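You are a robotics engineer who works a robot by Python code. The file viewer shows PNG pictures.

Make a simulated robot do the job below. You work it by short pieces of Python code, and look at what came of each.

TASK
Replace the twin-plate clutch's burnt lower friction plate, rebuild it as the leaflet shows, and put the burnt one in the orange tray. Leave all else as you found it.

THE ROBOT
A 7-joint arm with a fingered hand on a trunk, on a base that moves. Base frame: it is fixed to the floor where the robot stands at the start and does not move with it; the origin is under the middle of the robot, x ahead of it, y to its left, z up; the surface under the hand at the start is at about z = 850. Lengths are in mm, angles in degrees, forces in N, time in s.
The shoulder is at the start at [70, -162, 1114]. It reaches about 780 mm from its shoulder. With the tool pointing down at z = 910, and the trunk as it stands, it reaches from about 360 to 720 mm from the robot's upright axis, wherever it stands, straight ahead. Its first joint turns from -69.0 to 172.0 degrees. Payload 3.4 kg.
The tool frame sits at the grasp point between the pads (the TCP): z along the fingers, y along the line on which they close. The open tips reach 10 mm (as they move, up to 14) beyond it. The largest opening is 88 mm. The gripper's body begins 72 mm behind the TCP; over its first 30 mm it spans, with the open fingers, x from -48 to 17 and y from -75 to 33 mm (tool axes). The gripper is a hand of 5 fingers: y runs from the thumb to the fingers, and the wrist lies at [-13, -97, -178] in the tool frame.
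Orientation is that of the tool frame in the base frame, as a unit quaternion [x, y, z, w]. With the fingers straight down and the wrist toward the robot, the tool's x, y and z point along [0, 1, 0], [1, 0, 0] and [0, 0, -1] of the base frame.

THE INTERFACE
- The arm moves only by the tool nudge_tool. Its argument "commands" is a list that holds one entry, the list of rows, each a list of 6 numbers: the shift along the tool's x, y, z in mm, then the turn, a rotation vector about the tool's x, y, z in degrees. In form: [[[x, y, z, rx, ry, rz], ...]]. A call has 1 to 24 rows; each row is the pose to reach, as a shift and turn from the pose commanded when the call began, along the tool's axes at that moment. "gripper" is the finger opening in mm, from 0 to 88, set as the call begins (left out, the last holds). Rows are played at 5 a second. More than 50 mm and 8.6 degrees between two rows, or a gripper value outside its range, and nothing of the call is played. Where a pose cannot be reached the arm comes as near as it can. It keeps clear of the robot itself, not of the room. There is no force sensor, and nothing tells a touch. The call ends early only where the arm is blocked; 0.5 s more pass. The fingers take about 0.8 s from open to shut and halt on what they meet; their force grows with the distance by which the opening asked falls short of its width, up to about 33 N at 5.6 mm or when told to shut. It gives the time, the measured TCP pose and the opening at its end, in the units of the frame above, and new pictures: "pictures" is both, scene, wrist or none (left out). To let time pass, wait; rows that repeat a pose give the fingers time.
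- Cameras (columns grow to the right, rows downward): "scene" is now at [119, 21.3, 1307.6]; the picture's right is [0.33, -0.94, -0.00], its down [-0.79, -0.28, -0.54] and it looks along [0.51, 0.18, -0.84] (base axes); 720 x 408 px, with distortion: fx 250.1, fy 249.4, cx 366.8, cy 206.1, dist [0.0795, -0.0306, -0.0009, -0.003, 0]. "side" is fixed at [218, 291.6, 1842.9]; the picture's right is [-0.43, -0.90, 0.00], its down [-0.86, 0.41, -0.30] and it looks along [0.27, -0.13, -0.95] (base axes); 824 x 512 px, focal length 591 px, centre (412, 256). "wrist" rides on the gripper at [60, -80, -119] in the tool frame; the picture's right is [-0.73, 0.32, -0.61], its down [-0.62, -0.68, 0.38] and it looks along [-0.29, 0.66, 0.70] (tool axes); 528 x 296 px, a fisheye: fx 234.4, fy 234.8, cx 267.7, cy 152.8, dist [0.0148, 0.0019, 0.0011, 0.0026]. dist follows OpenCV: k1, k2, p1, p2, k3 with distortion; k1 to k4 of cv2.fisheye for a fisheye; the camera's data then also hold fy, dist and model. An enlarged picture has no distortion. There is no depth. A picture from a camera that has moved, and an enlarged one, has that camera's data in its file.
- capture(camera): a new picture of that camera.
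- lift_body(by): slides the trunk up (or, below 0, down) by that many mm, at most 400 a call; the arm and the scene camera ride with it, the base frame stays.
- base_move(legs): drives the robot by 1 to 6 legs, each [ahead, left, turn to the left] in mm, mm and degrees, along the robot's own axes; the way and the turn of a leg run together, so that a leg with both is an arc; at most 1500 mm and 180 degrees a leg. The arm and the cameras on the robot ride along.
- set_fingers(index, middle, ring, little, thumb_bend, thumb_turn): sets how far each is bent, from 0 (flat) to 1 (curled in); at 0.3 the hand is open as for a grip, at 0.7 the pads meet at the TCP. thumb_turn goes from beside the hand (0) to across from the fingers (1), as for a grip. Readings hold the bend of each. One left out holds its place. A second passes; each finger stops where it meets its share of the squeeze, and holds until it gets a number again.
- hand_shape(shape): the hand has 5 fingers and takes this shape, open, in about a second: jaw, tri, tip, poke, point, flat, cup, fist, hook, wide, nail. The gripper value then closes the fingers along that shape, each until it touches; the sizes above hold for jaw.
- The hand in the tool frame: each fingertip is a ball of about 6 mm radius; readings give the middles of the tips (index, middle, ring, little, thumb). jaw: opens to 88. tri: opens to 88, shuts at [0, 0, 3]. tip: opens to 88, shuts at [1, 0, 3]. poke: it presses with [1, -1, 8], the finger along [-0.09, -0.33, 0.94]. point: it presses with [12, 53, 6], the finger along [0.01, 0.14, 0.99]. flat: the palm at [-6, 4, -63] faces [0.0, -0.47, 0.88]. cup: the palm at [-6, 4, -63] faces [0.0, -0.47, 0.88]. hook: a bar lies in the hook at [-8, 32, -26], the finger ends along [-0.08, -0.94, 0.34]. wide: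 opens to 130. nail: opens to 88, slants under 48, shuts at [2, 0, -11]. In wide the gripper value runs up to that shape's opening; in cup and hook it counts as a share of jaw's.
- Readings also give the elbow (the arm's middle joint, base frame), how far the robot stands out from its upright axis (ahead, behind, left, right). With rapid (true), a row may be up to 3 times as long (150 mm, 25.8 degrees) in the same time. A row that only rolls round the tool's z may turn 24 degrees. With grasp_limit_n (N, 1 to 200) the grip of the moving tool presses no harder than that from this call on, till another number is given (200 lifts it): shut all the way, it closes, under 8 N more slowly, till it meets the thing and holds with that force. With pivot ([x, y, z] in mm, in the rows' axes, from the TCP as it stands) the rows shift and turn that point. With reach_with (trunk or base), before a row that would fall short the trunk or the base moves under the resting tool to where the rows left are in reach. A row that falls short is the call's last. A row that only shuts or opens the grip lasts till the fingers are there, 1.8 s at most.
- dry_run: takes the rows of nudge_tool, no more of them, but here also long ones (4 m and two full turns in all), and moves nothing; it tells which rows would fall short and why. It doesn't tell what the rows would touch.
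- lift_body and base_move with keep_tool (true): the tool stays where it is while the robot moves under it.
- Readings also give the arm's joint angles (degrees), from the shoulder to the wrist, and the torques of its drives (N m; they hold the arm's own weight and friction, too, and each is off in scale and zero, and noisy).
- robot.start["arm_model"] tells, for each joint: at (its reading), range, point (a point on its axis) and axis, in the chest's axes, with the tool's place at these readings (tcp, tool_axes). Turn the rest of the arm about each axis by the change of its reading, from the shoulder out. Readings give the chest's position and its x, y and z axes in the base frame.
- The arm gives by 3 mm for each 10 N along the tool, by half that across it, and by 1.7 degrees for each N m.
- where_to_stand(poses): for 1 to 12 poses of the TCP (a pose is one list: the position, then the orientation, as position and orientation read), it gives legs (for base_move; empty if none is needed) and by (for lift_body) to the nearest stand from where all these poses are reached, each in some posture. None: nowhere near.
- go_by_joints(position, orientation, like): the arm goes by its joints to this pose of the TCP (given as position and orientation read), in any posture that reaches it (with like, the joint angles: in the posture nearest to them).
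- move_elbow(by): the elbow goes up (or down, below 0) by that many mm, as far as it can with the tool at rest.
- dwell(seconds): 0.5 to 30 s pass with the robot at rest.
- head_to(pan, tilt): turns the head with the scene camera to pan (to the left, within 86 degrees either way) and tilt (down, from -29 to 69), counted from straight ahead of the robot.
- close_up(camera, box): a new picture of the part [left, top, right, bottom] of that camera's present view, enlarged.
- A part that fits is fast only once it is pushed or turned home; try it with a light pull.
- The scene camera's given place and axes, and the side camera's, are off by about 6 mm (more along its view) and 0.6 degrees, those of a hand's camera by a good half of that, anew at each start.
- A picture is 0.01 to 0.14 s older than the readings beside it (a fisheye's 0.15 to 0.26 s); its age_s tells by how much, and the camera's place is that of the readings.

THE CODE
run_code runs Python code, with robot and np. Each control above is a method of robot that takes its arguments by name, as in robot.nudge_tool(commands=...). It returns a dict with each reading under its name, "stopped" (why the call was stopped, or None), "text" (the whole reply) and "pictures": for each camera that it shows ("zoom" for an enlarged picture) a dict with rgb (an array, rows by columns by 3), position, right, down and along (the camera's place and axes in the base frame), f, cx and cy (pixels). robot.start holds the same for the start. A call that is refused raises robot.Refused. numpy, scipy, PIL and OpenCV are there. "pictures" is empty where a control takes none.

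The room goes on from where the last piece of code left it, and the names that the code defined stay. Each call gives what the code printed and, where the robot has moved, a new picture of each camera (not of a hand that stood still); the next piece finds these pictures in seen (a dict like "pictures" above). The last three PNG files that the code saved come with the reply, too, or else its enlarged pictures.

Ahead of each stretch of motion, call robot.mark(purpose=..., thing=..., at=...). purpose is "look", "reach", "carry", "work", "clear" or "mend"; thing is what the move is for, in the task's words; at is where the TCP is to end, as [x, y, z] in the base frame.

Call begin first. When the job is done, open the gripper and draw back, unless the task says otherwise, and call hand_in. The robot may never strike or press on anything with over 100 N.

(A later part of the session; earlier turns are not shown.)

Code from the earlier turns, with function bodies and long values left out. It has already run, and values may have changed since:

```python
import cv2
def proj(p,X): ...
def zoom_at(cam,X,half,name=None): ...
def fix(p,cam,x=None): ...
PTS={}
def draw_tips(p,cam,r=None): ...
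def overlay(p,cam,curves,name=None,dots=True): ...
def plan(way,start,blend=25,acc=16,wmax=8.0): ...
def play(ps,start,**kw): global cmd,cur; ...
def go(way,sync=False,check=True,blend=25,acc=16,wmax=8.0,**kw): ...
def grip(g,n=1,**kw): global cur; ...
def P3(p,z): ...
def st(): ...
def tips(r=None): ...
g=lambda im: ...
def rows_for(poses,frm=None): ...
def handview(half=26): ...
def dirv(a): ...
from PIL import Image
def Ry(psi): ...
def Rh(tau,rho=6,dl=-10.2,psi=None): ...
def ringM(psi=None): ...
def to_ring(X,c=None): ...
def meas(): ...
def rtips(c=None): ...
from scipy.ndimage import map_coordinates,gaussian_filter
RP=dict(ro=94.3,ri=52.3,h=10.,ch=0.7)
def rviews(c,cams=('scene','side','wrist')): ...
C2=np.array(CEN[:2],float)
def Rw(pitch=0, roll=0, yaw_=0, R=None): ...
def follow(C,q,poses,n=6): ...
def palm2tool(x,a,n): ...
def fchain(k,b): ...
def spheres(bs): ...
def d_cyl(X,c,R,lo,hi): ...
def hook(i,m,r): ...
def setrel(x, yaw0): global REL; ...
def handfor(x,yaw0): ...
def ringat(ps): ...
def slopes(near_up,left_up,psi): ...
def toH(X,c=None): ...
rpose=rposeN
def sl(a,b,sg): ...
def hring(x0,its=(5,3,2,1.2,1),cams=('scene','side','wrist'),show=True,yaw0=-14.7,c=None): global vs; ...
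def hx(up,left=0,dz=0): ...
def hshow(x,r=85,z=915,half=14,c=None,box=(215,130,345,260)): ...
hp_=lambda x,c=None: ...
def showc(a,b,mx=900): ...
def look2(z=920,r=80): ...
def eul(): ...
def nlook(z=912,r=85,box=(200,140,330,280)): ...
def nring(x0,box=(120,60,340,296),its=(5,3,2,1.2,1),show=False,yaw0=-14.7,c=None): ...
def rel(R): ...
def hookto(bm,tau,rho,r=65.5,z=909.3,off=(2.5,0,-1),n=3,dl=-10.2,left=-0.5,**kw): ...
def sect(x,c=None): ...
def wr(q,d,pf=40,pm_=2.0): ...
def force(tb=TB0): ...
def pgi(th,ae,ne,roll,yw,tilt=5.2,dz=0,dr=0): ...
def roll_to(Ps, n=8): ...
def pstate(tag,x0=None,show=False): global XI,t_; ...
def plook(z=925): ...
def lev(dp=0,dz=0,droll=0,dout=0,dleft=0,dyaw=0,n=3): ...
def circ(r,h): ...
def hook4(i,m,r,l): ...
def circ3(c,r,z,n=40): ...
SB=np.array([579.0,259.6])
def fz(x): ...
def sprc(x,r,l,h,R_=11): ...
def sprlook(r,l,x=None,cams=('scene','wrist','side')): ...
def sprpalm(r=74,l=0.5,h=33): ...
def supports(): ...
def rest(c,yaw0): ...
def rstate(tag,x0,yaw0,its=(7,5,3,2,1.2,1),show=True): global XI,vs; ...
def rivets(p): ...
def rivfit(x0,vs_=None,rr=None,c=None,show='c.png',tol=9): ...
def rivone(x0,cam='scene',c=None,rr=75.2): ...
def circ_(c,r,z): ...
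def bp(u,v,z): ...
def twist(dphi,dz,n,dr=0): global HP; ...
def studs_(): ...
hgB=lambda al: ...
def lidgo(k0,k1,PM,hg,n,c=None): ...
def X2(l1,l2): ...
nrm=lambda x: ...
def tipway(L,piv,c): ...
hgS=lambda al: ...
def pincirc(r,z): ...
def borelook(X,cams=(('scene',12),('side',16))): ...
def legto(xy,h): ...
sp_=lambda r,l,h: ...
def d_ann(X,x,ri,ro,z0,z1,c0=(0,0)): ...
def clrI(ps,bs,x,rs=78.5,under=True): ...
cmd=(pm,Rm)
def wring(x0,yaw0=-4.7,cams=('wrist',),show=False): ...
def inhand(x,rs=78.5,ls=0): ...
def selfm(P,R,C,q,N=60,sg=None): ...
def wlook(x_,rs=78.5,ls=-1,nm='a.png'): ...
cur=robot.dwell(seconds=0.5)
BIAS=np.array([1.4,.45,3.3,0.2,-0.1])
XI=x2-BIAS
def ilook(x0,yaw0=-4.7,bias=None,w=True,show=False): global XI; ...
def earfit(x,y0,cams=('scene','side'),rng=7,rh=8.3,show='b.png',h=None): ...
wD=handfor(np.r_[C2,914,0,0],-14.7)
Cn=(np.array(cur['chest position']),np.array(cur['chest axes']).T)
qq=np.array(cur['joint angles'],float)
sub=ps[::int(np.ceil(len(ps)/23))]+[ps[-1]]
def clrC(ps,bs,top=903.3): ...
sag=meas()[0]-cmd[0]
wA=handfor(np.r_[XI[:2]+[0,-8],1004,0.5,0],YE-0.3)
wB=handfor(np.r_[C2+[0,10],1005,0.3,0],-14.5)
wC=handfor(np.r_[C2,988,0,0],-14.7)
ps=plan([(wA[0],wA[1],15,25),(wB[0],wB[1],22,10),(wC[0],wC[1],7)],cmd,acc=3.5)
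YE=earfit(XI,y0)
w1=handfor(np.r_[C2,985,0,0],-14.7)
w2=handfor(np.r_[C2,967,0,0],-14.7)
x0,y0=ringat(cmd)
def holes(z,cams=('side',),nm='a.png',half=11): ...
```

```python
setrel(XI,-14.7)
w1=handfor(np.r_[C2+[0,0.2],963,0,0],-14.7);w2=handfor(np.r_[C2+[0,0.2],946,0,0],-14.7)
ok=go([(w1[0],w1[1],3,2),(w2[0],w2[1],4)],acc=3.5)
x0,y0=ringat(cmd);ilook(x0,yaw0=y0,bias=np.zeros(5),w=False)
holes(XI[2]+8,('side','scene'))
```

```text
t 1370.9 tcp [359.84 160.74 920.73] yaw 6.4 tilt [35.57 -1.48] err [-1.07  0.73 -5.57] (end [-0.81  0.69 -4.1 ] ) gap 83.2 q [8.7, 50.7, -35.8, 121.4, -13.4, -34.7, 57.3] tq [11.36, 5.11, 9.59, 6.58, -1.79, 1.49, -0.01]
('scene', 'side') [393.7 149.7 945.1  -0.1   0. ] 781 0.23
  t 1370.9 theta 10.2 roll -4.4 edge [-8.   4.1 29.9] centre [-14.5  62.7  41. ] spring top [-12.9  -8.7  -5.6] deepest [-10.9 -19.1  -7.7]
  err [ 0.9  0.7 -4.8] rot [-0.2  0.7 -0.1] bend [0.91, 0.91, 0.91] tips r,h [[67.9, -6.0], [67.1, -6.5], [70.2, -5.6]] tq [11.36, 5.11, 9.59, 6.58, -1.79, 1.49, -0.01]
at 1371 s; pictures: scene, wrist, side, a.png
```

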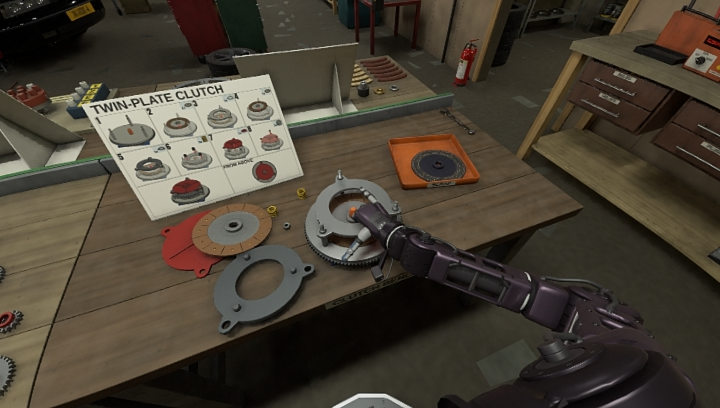

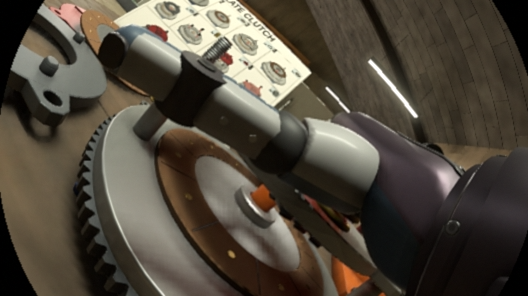

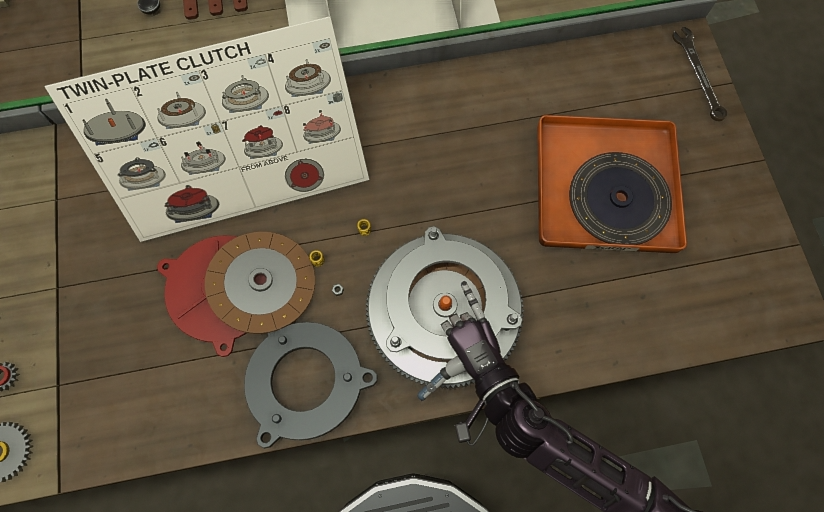

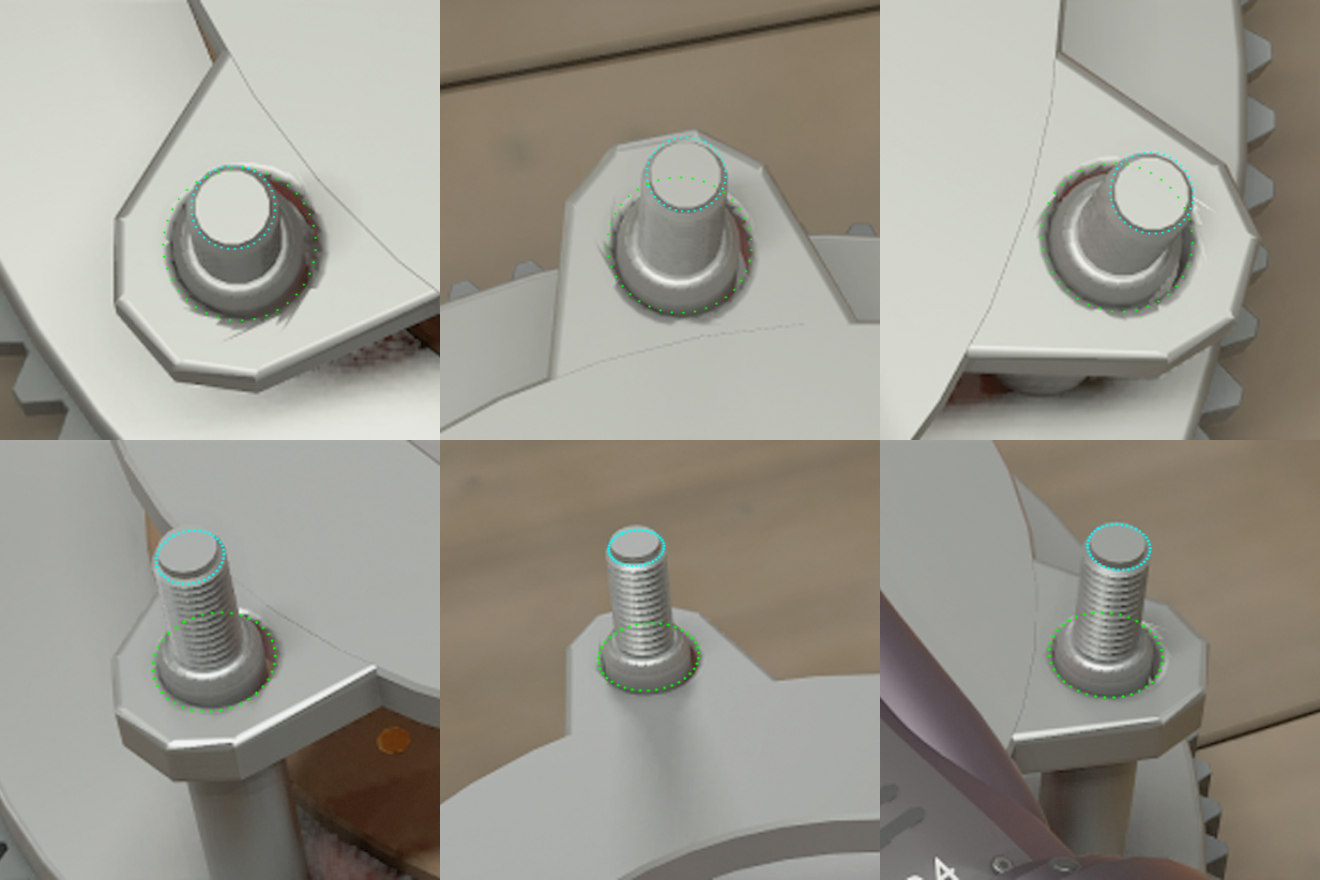

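```python
setrel(XI,-14.7);sag=meas()[0]-cmd[0];dR=meas()[1]@cmd[1].T
def act(w_): return (w_[0]+sag,dR@w_[1])
XL=np.r_[C2,903.4+91.3*np.sin(np.radians(4.4)),*slopes(4.4,0,0)]
w3=handfor(XL,-14.7);A3=act(w3);print(XL,w3[0])
def tipsrz(ps,bs):
    return [(to_ring(ps[0]+ps[1]@palm2tool(*fchain(k,b)[3]))).round(1).tolist() for k,b in zip('imr',bs)]
print('measured tips',to_ring(A3[0]+np.array(cur['fingertips'][:3])@A3[1].T).round(1).tolist())
for b,d in ((.91,(0,0,0)),(.88,(0,0,3.5)),(.88,(-5,0,3.5)),(.88,(-10,0,3.5)),(.86,(-7,0,6)),(.84,(-4,0,9)),(.82,(0,0,11))):
    ps=(A3[0]+ringM()@np.array(d,float),A3[1]);bs=(b,b+.005,b-.005)
    print(b,d,tipsrz(ps,bs),clrC(ps,bs))
```

```text
[394.14 149.73 910.4   -4.4    0.  ] [360.01 160.02 894.1 ]
measured tips [[66.1, 14.9, 909.4], [67.0, 3.6, 909.0], [69.6, -8.2, 910.1]]
0.91 (0, 0, 0) [[66.2, 14.5, 907.6], [64.0, 4.4, 911.7], [68.2, -9.1, 911.6]] {'fly:i1': 1.4, 'plate:i1': -3.9, 'hub:m0': 8.7, 'pin:m0': 15.7, 'stud:palm': 42.8, 'bench:i1': 48.9}
0.88 (0, 0, 3.5) [[62.7, 14.4, 906.9], [60.8, 4.3, 910.8], [65.1, -9.2, 910.8]] {'fly:i2': 2.9, 'plate:i2': -2.4, 'hub:m0': 10.4, 'pin:m0': 14.2, 'stud:palm': 42.8, 'bench:i2': 50.4}
0.88 (-5, 0, 3.5) [[57.7, 14.4, 906.9], [55.8, 4.3, 910.8], [60.1, -9.2, 910.8]] {'fly:i2': 2.9, 'plate:i2': -2.4, 'hub:m0': 7.8, 'pin:m0': 9.3, 'stud:palm': 42.4, 'bench:i2': 50.4}
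0.88 (-10, 0, 3.5) [[52.7, 14.4, 906.9], [50.8, 4.3, 910.8], [55.1, -9.2, 910.8]] {'fly:i2': 2.9, 'plate:i2': -2.4, 'hub:m1': 4.5, 'pin:m0': 4.5, 'stud:palm': 42.1, 'bench:i2': 50.4}
0.86 (-7, 0, 6) [[52.9, 14.4, 906.8], [51.3, 4.2, 910.6], [55.6, -9.3, 910.5]] {'fly:i2': 2.8, 'plate:i2': -2.5, 'hub:m1': 6.9, 'pin:m0': 6.4, 'stud:palm': 42.3, 'bench:i2': 50.3}
0.84 (-4, 0, 9) [[52.7, 14.4, 907.5], [51.5, 4.2, 911.1], [55.7, -9.3, 911.0]] {'fly:i2': 3.5, 'plate:i2': -1.8, 'hub:m1': 9.7, 'pin:m0': 8.3, 'stud:palm': 42.4, 'bench:i2': 51.0}
0.82 (0, 0, 11) [[53.3, 14.5, 907.4], [52.3, 4.2, 910.8], [56.6, -9.3, 910.7]] {'fly:i2': 3.4, 'plate:i2': -1.9, 'hub:m1': 12.3, 'pin:m0': 11.2, 'stud:palm': 42.8, 'bench:i2': 50.9}
at 1371 s; pictures: none, as the robot has not moved
```

```python
w2=handfor(np.r_[C2+[0.2,0],923,-0.8,0],-14.7);w3=handfor(XL+[0.2,0,0.3,0,0],-14.7)
ok=go([(w2[0],w2[1],7,3),(w3[0],w3[1],2.5)],acc=3.5,wmax=2.5)
x0,y0=ringat(cmd);ilook(x0,yaw0=y0,bias=np.zeros(5),w=True)
print(rtips().round(1))
```

```text
t 1373.3 tcp [359.01 160.36 890.84] yaw 5.7 tilt [32.12 -1.77] err [-1.19  0.34 -3.56] (end [-2.01  0.08 -3.9 ] ) gap 83.2 q [9.6, 49.5, -38.4, 117.7, -11.3, -34.9, 55.6] tq [12.38, 6.29, 9.37, 5.81, -1.53, 1.22, 0.01]
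('scene', 'side') [394.  150.1 910.9  -4.7  -0.4] 782 0.2
  t 1373.3 theta 10.4 roll -4.0 edge [-8.   4.1 30.5] centre [-13.3  62.8  41.7] spring top [-12.1  -8.5  -5.2] deepest [-10.2 -18.9  -7.2]
  err [ 1.6  0.2 -3.7] rot [-0.2  0.8 -0.6] bend [0.91, 0.91, 0.91] tips r,h [[67.7, -5.4], [67.1, -5.9], [70.5, -5.1]] tq [12.38, 6.29, 9.37, 5.81, -1.53, 1.22, 0.01]
[[ 66.5  14.6 910.9]
 [ 67.4   3.4 910.4]
 [ 70.   -9.9 911.6]
 [ -3.2 -27.9 954.7]
 [115.   99.4 925.6]]
at 1373 s; pictures: scene, wrist, side, a.png
```

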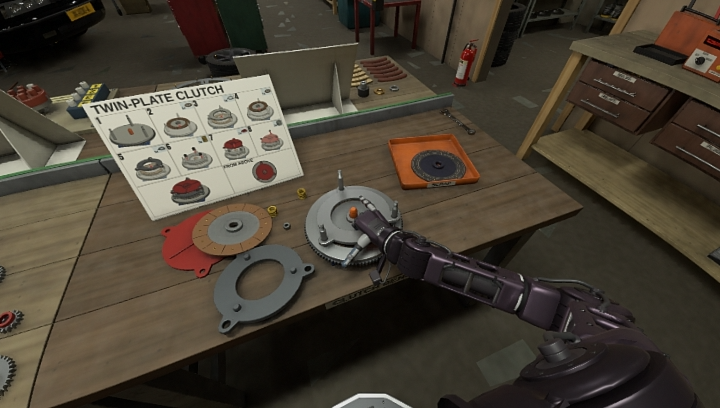

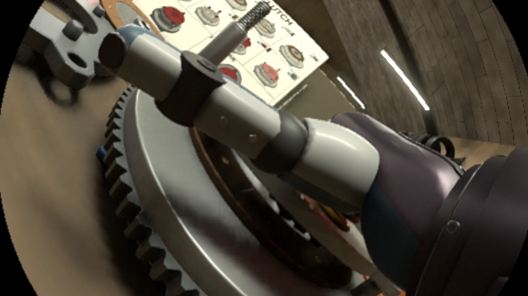

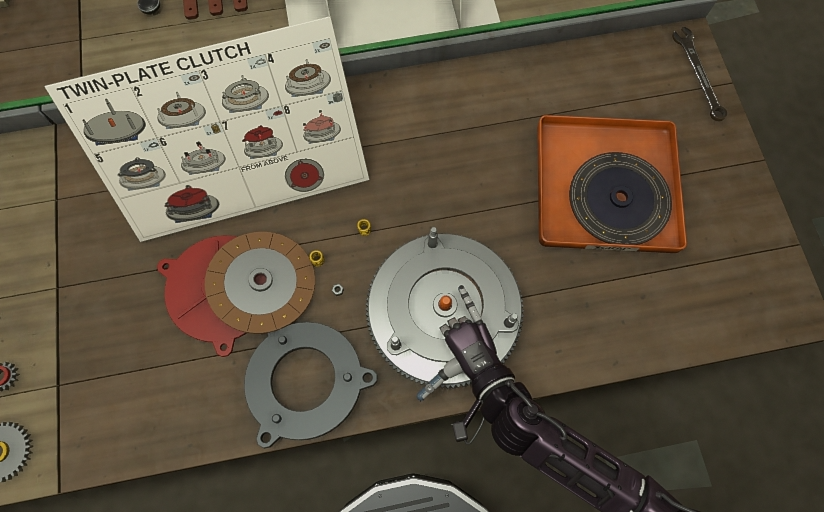

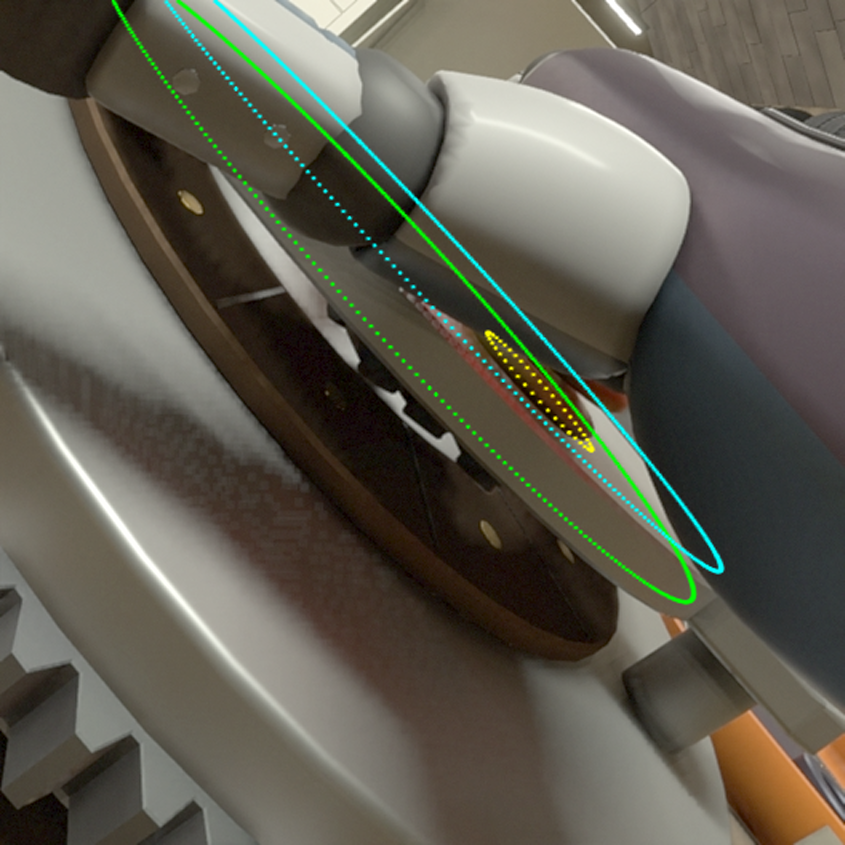

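```python
robot.mark(purpose='clear',thing='intermediate ring',at=(cmd[0]+[10,0,70]).round(0).tolist())
hook(.885,.885,.875)
ilook(XI,yaw0=-14.7,bias=np.zeros(5),w=True);print(rtips()[:3].round(1),clrC(meas(),cur['bend'][:3]))
```

```text
1374.5 bend [0.89, 0.88, 0.87, 0.0, 0.0, 0.04] tips [[3.5, -15.0, -29.6], [-7.3, -14.6, -28.6], [-20.0, -16.7, -29.8], [90.0, -39.0, -76.2]] None
('scene', 'side') [393.7 150.2 909.9  -4.2   0.6] 773 0.19
  t 1374.5 theta 10.7 roll -5.0 edge [-8.   2.3 30.9] centre [-13.1  60.9  42.4] spring top [-12.4 -10.2  -4.8] deepest [ -9.  -20.2  -7. ]
  err [-0.1  0.1 -4.3] rot [-0.2 -0.  -0.5] bend [0.89, 0.88, 0.87] tips r,h [[63.6, -9.0], [60.9, -8.5], [63.5, -7.8]] tq [8.1, 5.77, 5.99, 4.75, -0.62, 0.74, -0.04]
[[ 63.2  13.6 905.7]
 [ 61.8   2.8 905.9]
 [ 63.5 -10.  906.6]] {'fly:i1': 0.9, 'plate:i1': -4.4, 'hub:m0': 7.8, 'pin:m0': 13.0, 'stud:palm': 42.5, 'bench:i1': 48.4}
at 1375 s; pictures: scene, wrist, side, a.png
```

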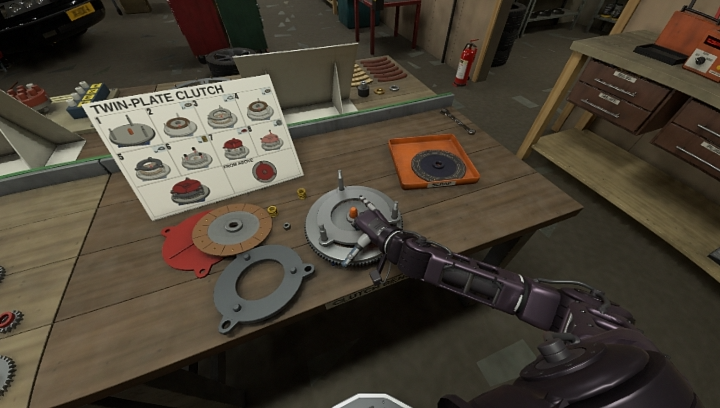

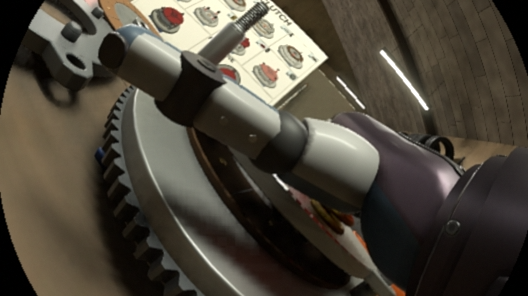

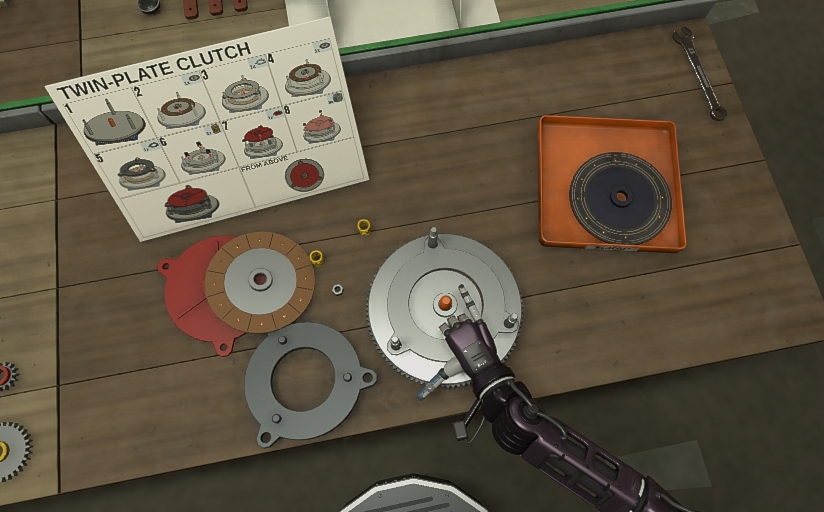

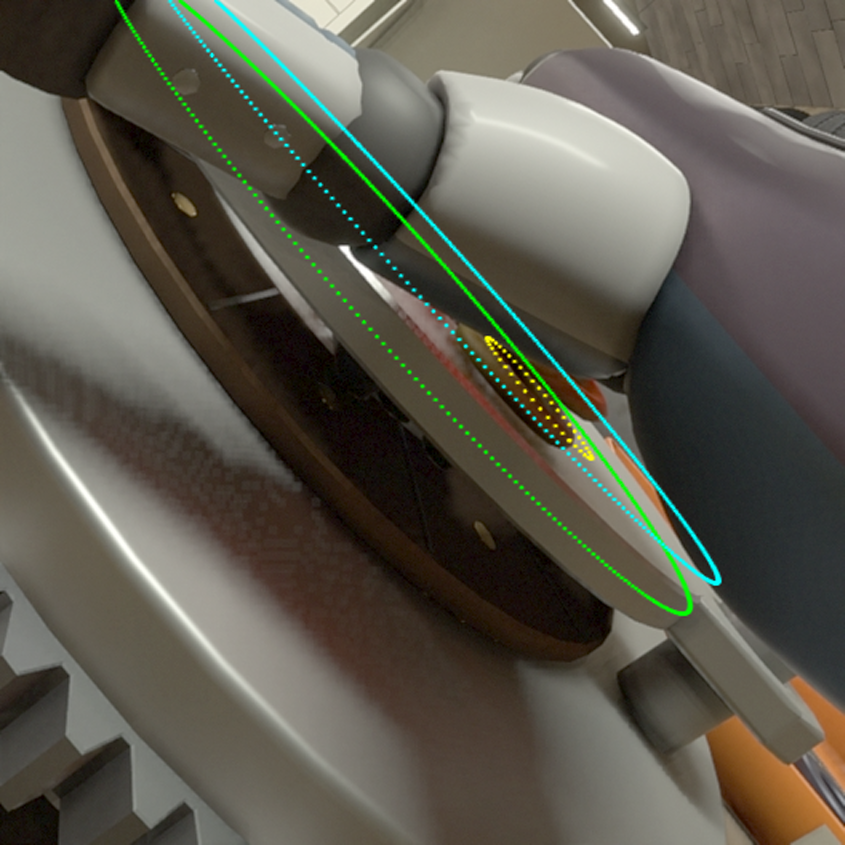

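```python
ok=go([(cmd[0]+ringM()@[-9.5,0,2.0],cmd[1],1.8)],acc=3)
ilook(np.r_[C2,905,-1,0],yaw0=-14.7,bias=np.zeros(5),w=True);print(rtips()[:3].round(1),clrC(meas(),cur['bend'][:3]))
```

```text
t 1376.3 tcp [371.38 161.38 898.27] yaw 6.4 tilt [32.71 -1.73] err [1.67 1.35 1.86] (end [0.49 2.08 1.  ] ) gap 85.1 q [12.0, 48.8, -39.1, 116.5, -10.2, -34.5, 54.7] tq [2.86, 6.42, 2.77, 1.86, 0.17, -0.47, -0.05]
('scene', 'side') [393.5 150.6 903.1  -0.4  -0.4] 773 0.2
  t 1376.3 theta 7.0 roll -4.0 edge [ -8.  -10.8  48.1] centre [-12.8  48.5  55.7] spring top [-10.6 -25.4  13.2] deepest [ -8.5 -35.9  11.7]
  err [-1.1  1.7  1.4] rot [ 0.1 -0.  -0.1] bend [0.89, 0.88, 0.87] tips r,h [[56.2, 8.9], [52.0, 9.1], [58.0, 6.5]] tq [2.86, 6.42, 2.77, 1.86, 0.17, -0.47, -0.05]
[[ 54.8  15.6 912.2]
 [ 52.4   5.  912.5]
 [ 57.6  -9.7 910. ]] {'fly:i1': 8.6, 'plate:i1': 3.3, 'hub:m1': 7.1, 'pin:m0': 3.4, 'stud:palm': 43.2, 'bench:i1': 56.1}
at 1376 s; pictures: scene, wrist, side, a.png
```

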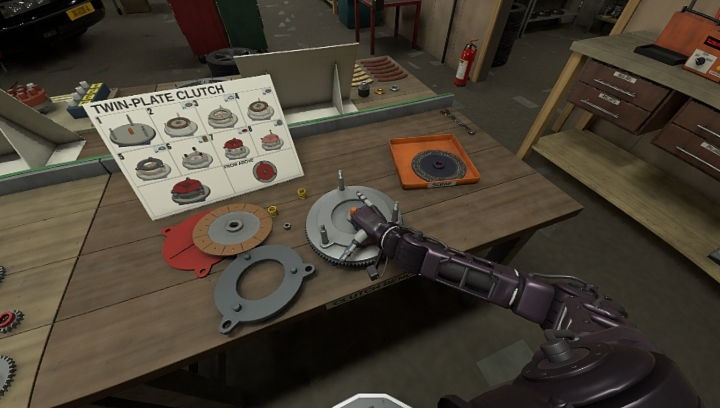

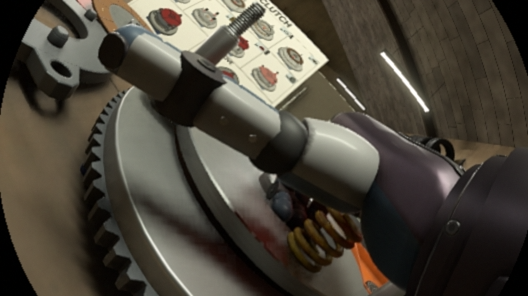

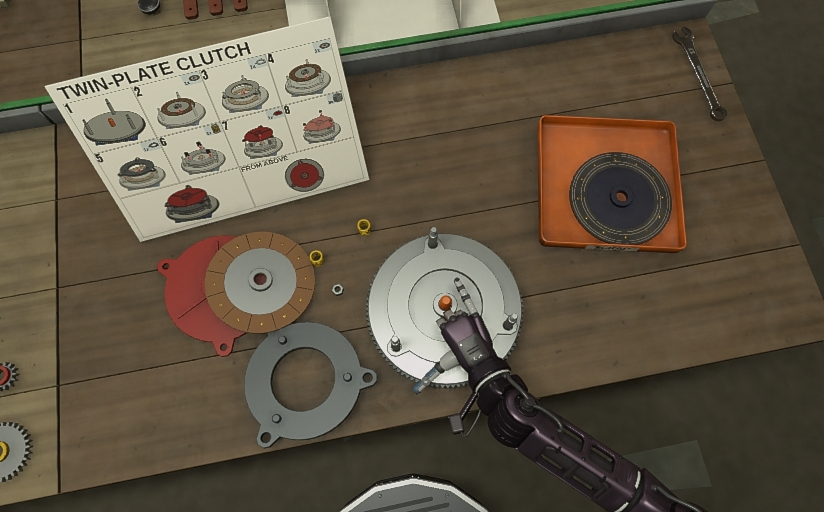

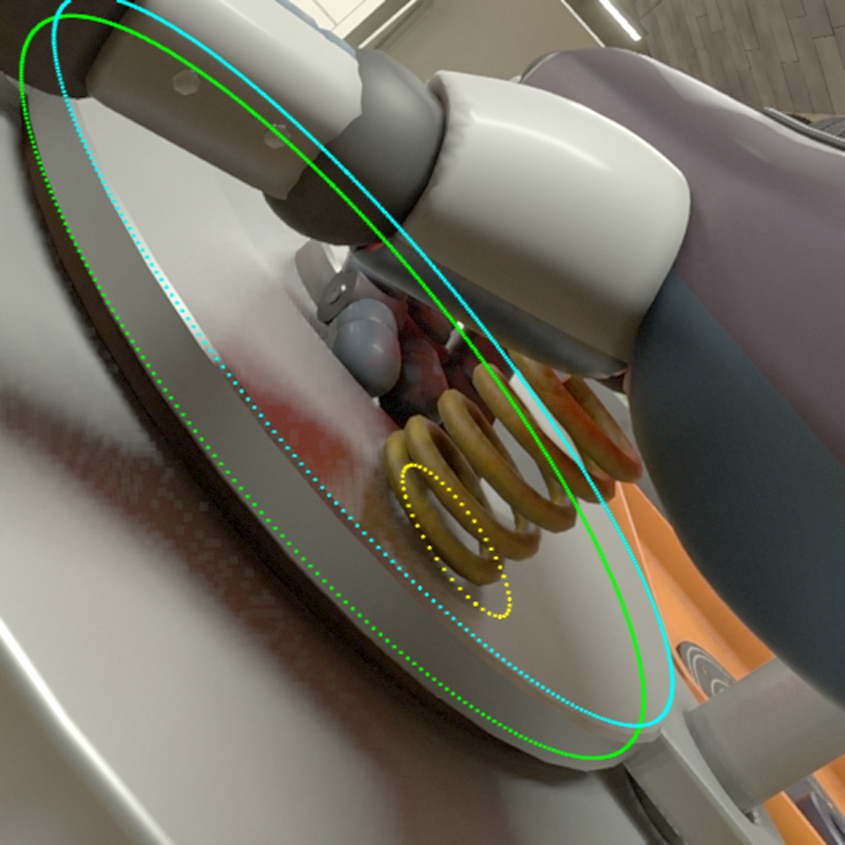

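```python
Pu=cmd[0]+ringM()@[1.5,0,42]
way=[(Pu,Rw(pitch=5),14,12),(np.array([335,150,990.]),Rh(-12,0,-4),30)]
ps=plan(way,cmd)
XSEAT=np.r_[C2,903.4,0,0]
for p in ps[:8]: print(p[0].round(0),clrC(p,(.885,.885,.875)),{k:v for k,v in clrI(p,(.885,.885,.875),XSEAT,rs=77,under=False).items() if k[:3]=='spr'})
ok=go(way)
cur=robot.hand_shape(shape='tri')
XI=wring(XSEAT,yaw0=-14.7,cams=('scene','side'));sprlook(77,2,cams=('scene','wrist','side'))
```

```text
[369. 160. 907.] {'fly:i1': 17.8, 'plate:i1': 12.5, 'hub:m1': 14.8, 'pin:m0': 4.5, 'stud:palm': 41.4, 'bench:i1': 65.3} {'spr:r2': 7.5, 'spr:meta': 18.2}
[369. 160. 919.] {'fly:i1': 30.7, 'plate:i1': 25.4, 'hub:m1': 25.0, 'pin:m0': 12.2, 'stud:palm': 41.8, 'bench:i1': 78.2} {'spr:r2': 7.7, 'spr:meta': 31.0}
[368. 160. 932.] {'fly:i1': 43.6, 'plate:i1': 38.3, 'hub:m1': 36.5, 'pin:m1': 22.2, 'stud:palm': 45.2, 'bench:i1': 91.1} {'spr:i2': 14.0, 'spr:meta': 44.1}
[365. 159. 942.] {'fly:i1': 54.6, 'plate:i1': 49.3, 'hub:m1': 47.5, 'pin:m1': 31.9, 'stud:palm': 49.8, 'bench:i1': 102.1} {'spr:i2': 20.9, 'spr:meta': 56.4}
[357. 157. 956.] {'fly:i1': 69.0, 'plate:i1': 63.7, 'hub:m1': 62.9, 'pin:m1': 46.3, 'stud:r2': 49.1, 'bench:i1': 116.5} {'spr:i2': 33.2, 'spr:meta': 73.2}
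[346. 153. 973.] {'fly:i1': 87.5, 'plate:i1': 82.2, 'hub:m1': 83.1, 'pin:m0': 64.9, 'stud:r1': 48.0, 'bench:i1': 135.0} {'spr:i1': 49.5, 'spr:meta': 95.0}
[338. 151. 985.] {'fly:i1': 99.9, 'plate:i1': 94.6, 'hub:m1': 96.3, 'pin:m0': 76.9, 'stud:r1': 50.0, 'bench:i1': 147.4} {'spr:i1': 61.1, 'spr:palm': 108.2}
[335. 150. 990.] {'fly:i1': 105.3, 'plate:i1': 100.0, 'hub:m1': 101.8, 'pin:m0': 82.2, 'stud:r1': 51.8, 'bench:i1': 152.8} {'spr:i1': 66.4, 'spr:palm': 113.2}
t 1378.5 tcp [331.27 150.74 988.59] yaw 3.9 tilt [11.82  0.24] err [-3.73  0.74 -1.41] (end [-3.9  1.8 -1.3] ) gap 86.6 q [39.0, 62.0, -45.3, 130.3, 39.0, -64.4, 43.7] tq [7.83, 4.46, 5.42, 1.15, -0.33, 0.44, -0.04]
('scene', 'side') [393.6 150.4 902.6  -0.3  -0.2] 796 0.19
at 1379 s; pictures: scene, wrist, side, a.png, b.png, c.png
```

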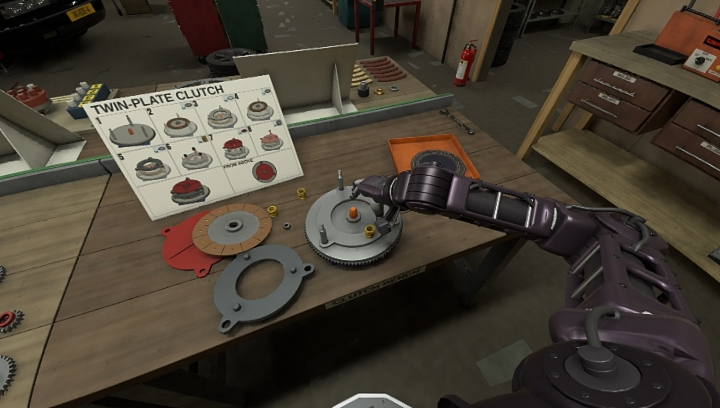

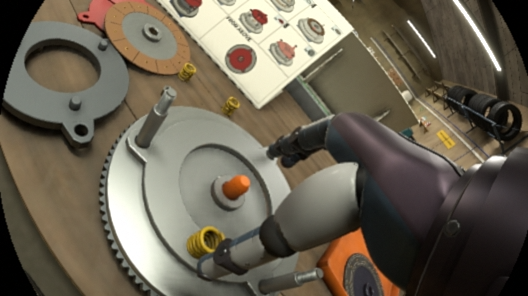

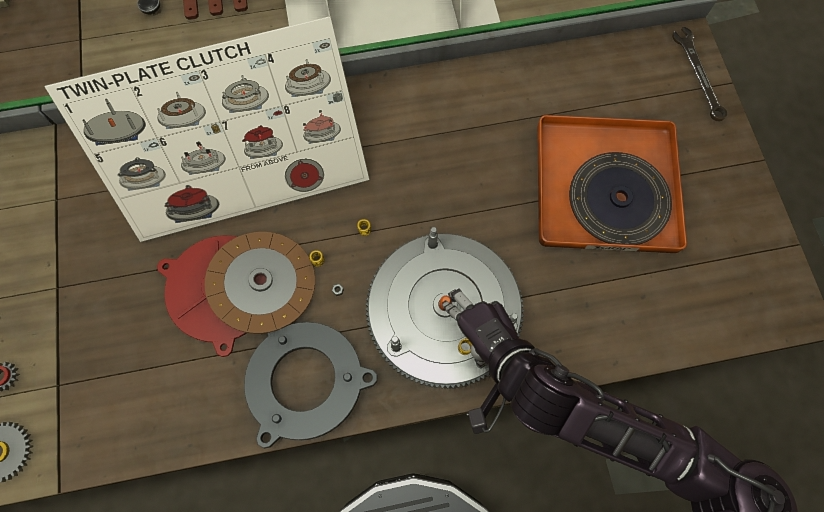

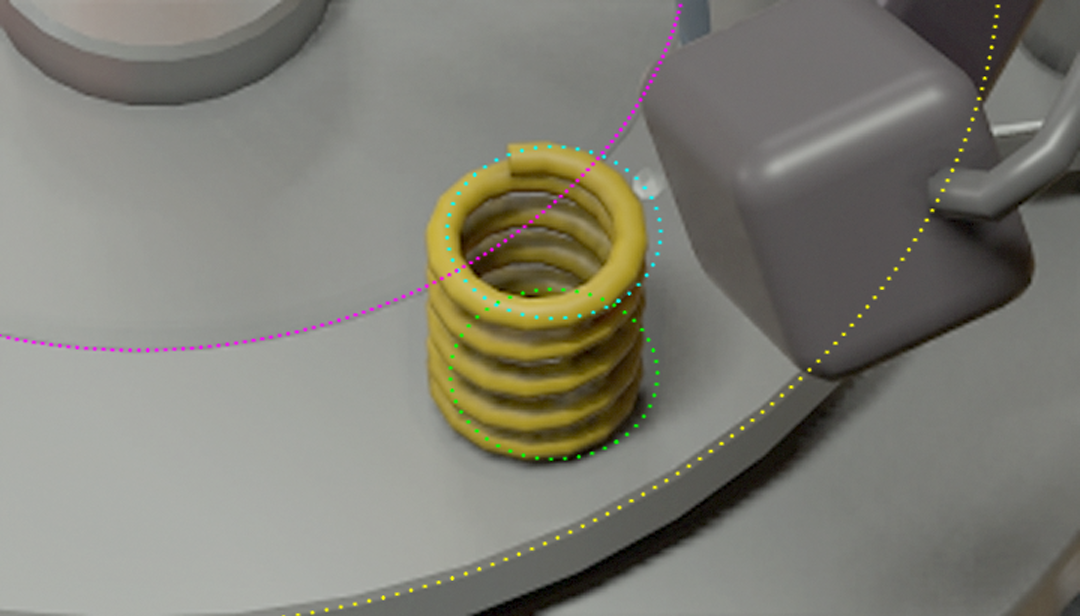

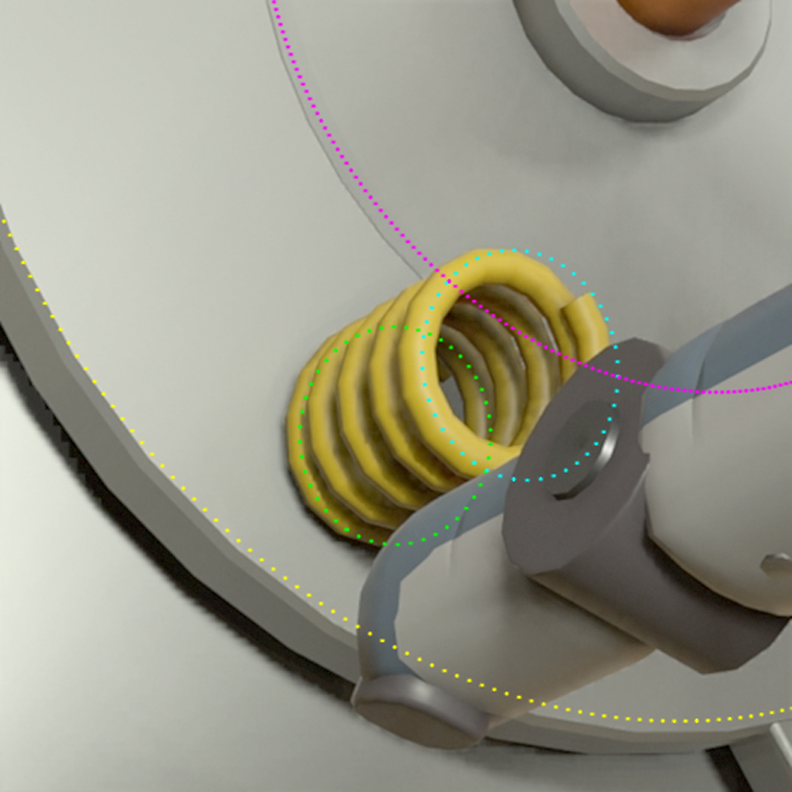

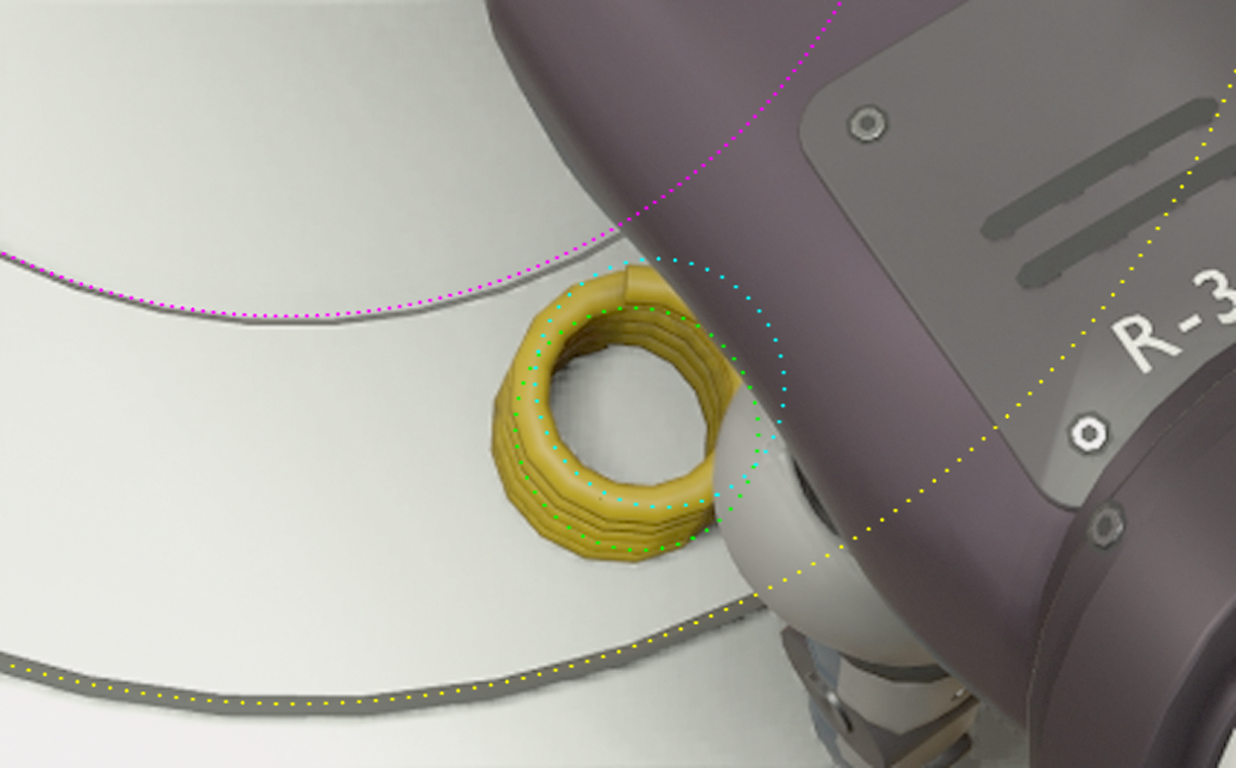

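```python
SR=np.array([316.8,154.3]);off=np.array([-2.5,1.0,-1.0])
robot.mark(purpose='reach',thing='spacer spring',at=[316.8,154.3,932.7])
ok=go([(P3(SR,965)-off,Ry(-4),20,10),(P3(SR,950)-off,Ry(-5),10)],gripper=38)
w=zoom_at('wrist',P3(SR,932),45);w_=dict(w);w_['rgb']=draw_tips(w,'wrist');overlay(w_,'wrist',[circ3(SR,11,937)],'a.png')
print(tips().round(1),meas()[0])
```

```text
t 1381.1 tcp [316.4  155.08 949.86] yaw -5.0 tilt [0.09 0.28] err [-2.9   1.78 -1.14] (end [-3.8  1.8 -0.6] ) gap 37.4 q [48.6, 59.3, -58.9, 127.5, 41.1, -74.6, 54.5] tq [7.85, 3.31, 5.32, 1.04, -0.29, 0.28, -0.01]
[[ 343.   159.3  945.6]
 [ 340.6  146.4  946.8]
 [ 309.   134.2  995.6]
 [ 307.2  124.8 1001.9]
 [ 290.4  157.5  947.6]] [315.95 155.09 950.13]
at 1381 s; pictures: scene, wrist, side, a.png
```

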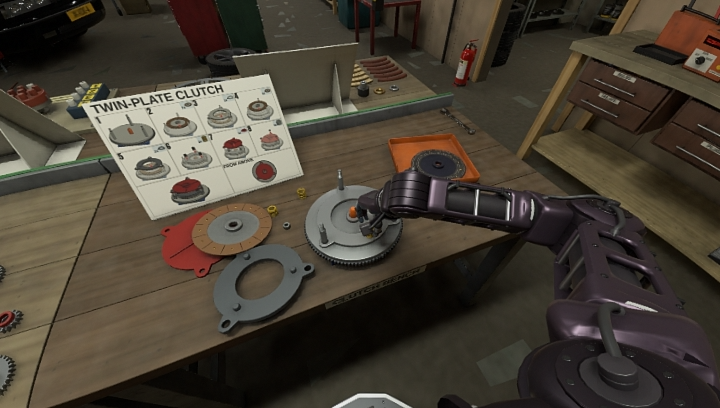

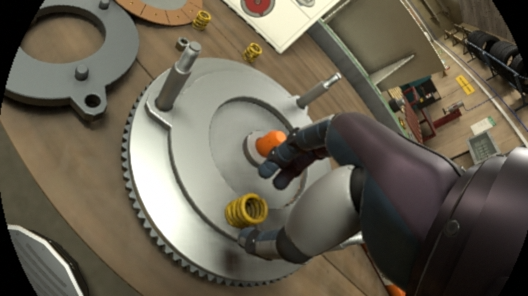

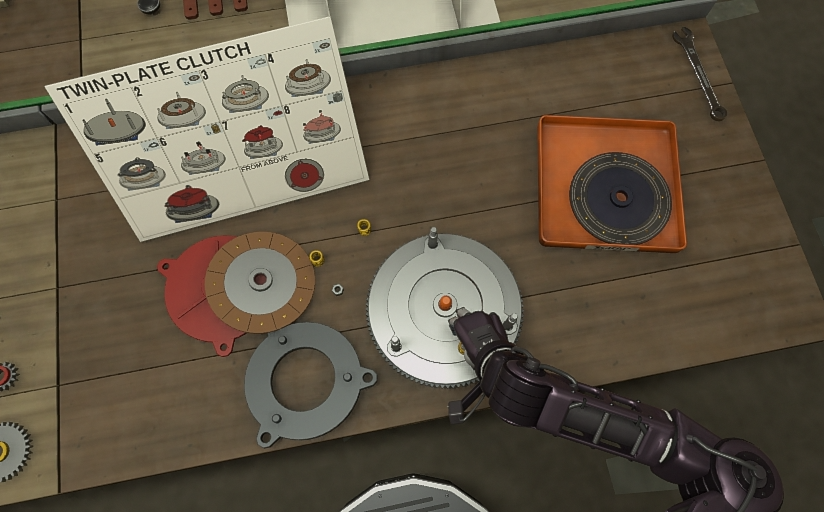

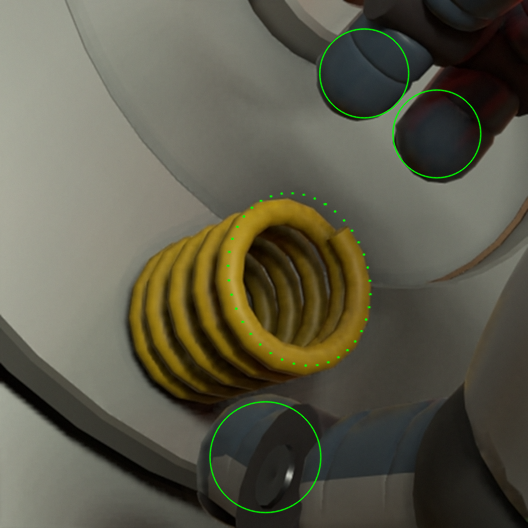

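```python
go([(P3(SR+[-0.6,-0.2],932.7)-[-2.9,1.3,-0.8],Ry(-5),8)])
grip(16,1,grasp_limit_n=5)
robot.mark(purpose='carry',thing='spacer spring (back to the bench)',at=[579,259.6,872])
off=np.array([-0.5,0.5,0])
ok=go([(cmd[0]+[2,0,48],Ry(-5),18,22),(P3(SB+[-45,-18],985),Ry(-10),42,45),(P3(SB,915),Ry(-10),32,12),(P3(SB,878),Ry(-10),10)])
w=handview(50);Image.fromarray(draw_tips(w,'wrist')).save('a.png')
b_=zoom_at('scene',P3(SB,870),14);b2=dict(b_);b2['rgb']=draw_tips(b_,'scene');overlay(b2,'scene',[circ3(SB,11,850.5)],'b.png')
```

```text
t 1382.1 tcp [317.33 154.73 933.71] yaw -5.0 tilt [0.08 0.22] err [-1.77  1.93  0.21] (end [-3.7  1.9 -0.3] ) gap 37.5 q [46.5, 58.9, -59.7, 126.1, 38.7, -72.5, 54.5] tq [7.8, 4.21, 5.21, 1.32, -0.3, 0.37, 0.0]
t 1383.5 tcp [317.3  154.59 933.78] yaw -5.0 tilt [0.11 0.2 ] err [-1.8   1.79  0.28] (end [-3.7  1.8 -0.2] ) gap 18.8 q [46.5, 58.9, -59.7, 126.2, 38.6, -72.5, 54.5] tq [8.34, 3.45, 5.47, 1.6, -0.28, 0.26, -0.01]
tips [[7.2, 14.1, 3.0], [-7.1, 14.8, 3.2], [-21.4, -6.3, -49.3], [-29.7, -6.8, -55.6], [0.2, -15.9, 1.5]]
t 1387.1 tcp [578.24 258.96 876.24] yaw -10.2 tilt [0.1  0.12] err [-0.76 -0.64 -1.76] (end [-1.1  0.4 -2. ] ) gap 17.5 q [70.3, 2.9, -81.0, 37.3, 47.5, -48.7, 41.9] tq [14.82, -1.33, 3.44, 1.1, -0.2, 0.4, 0.0]
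at 1387 s; pictures: scene, wrist, side, a.png, b.png
```

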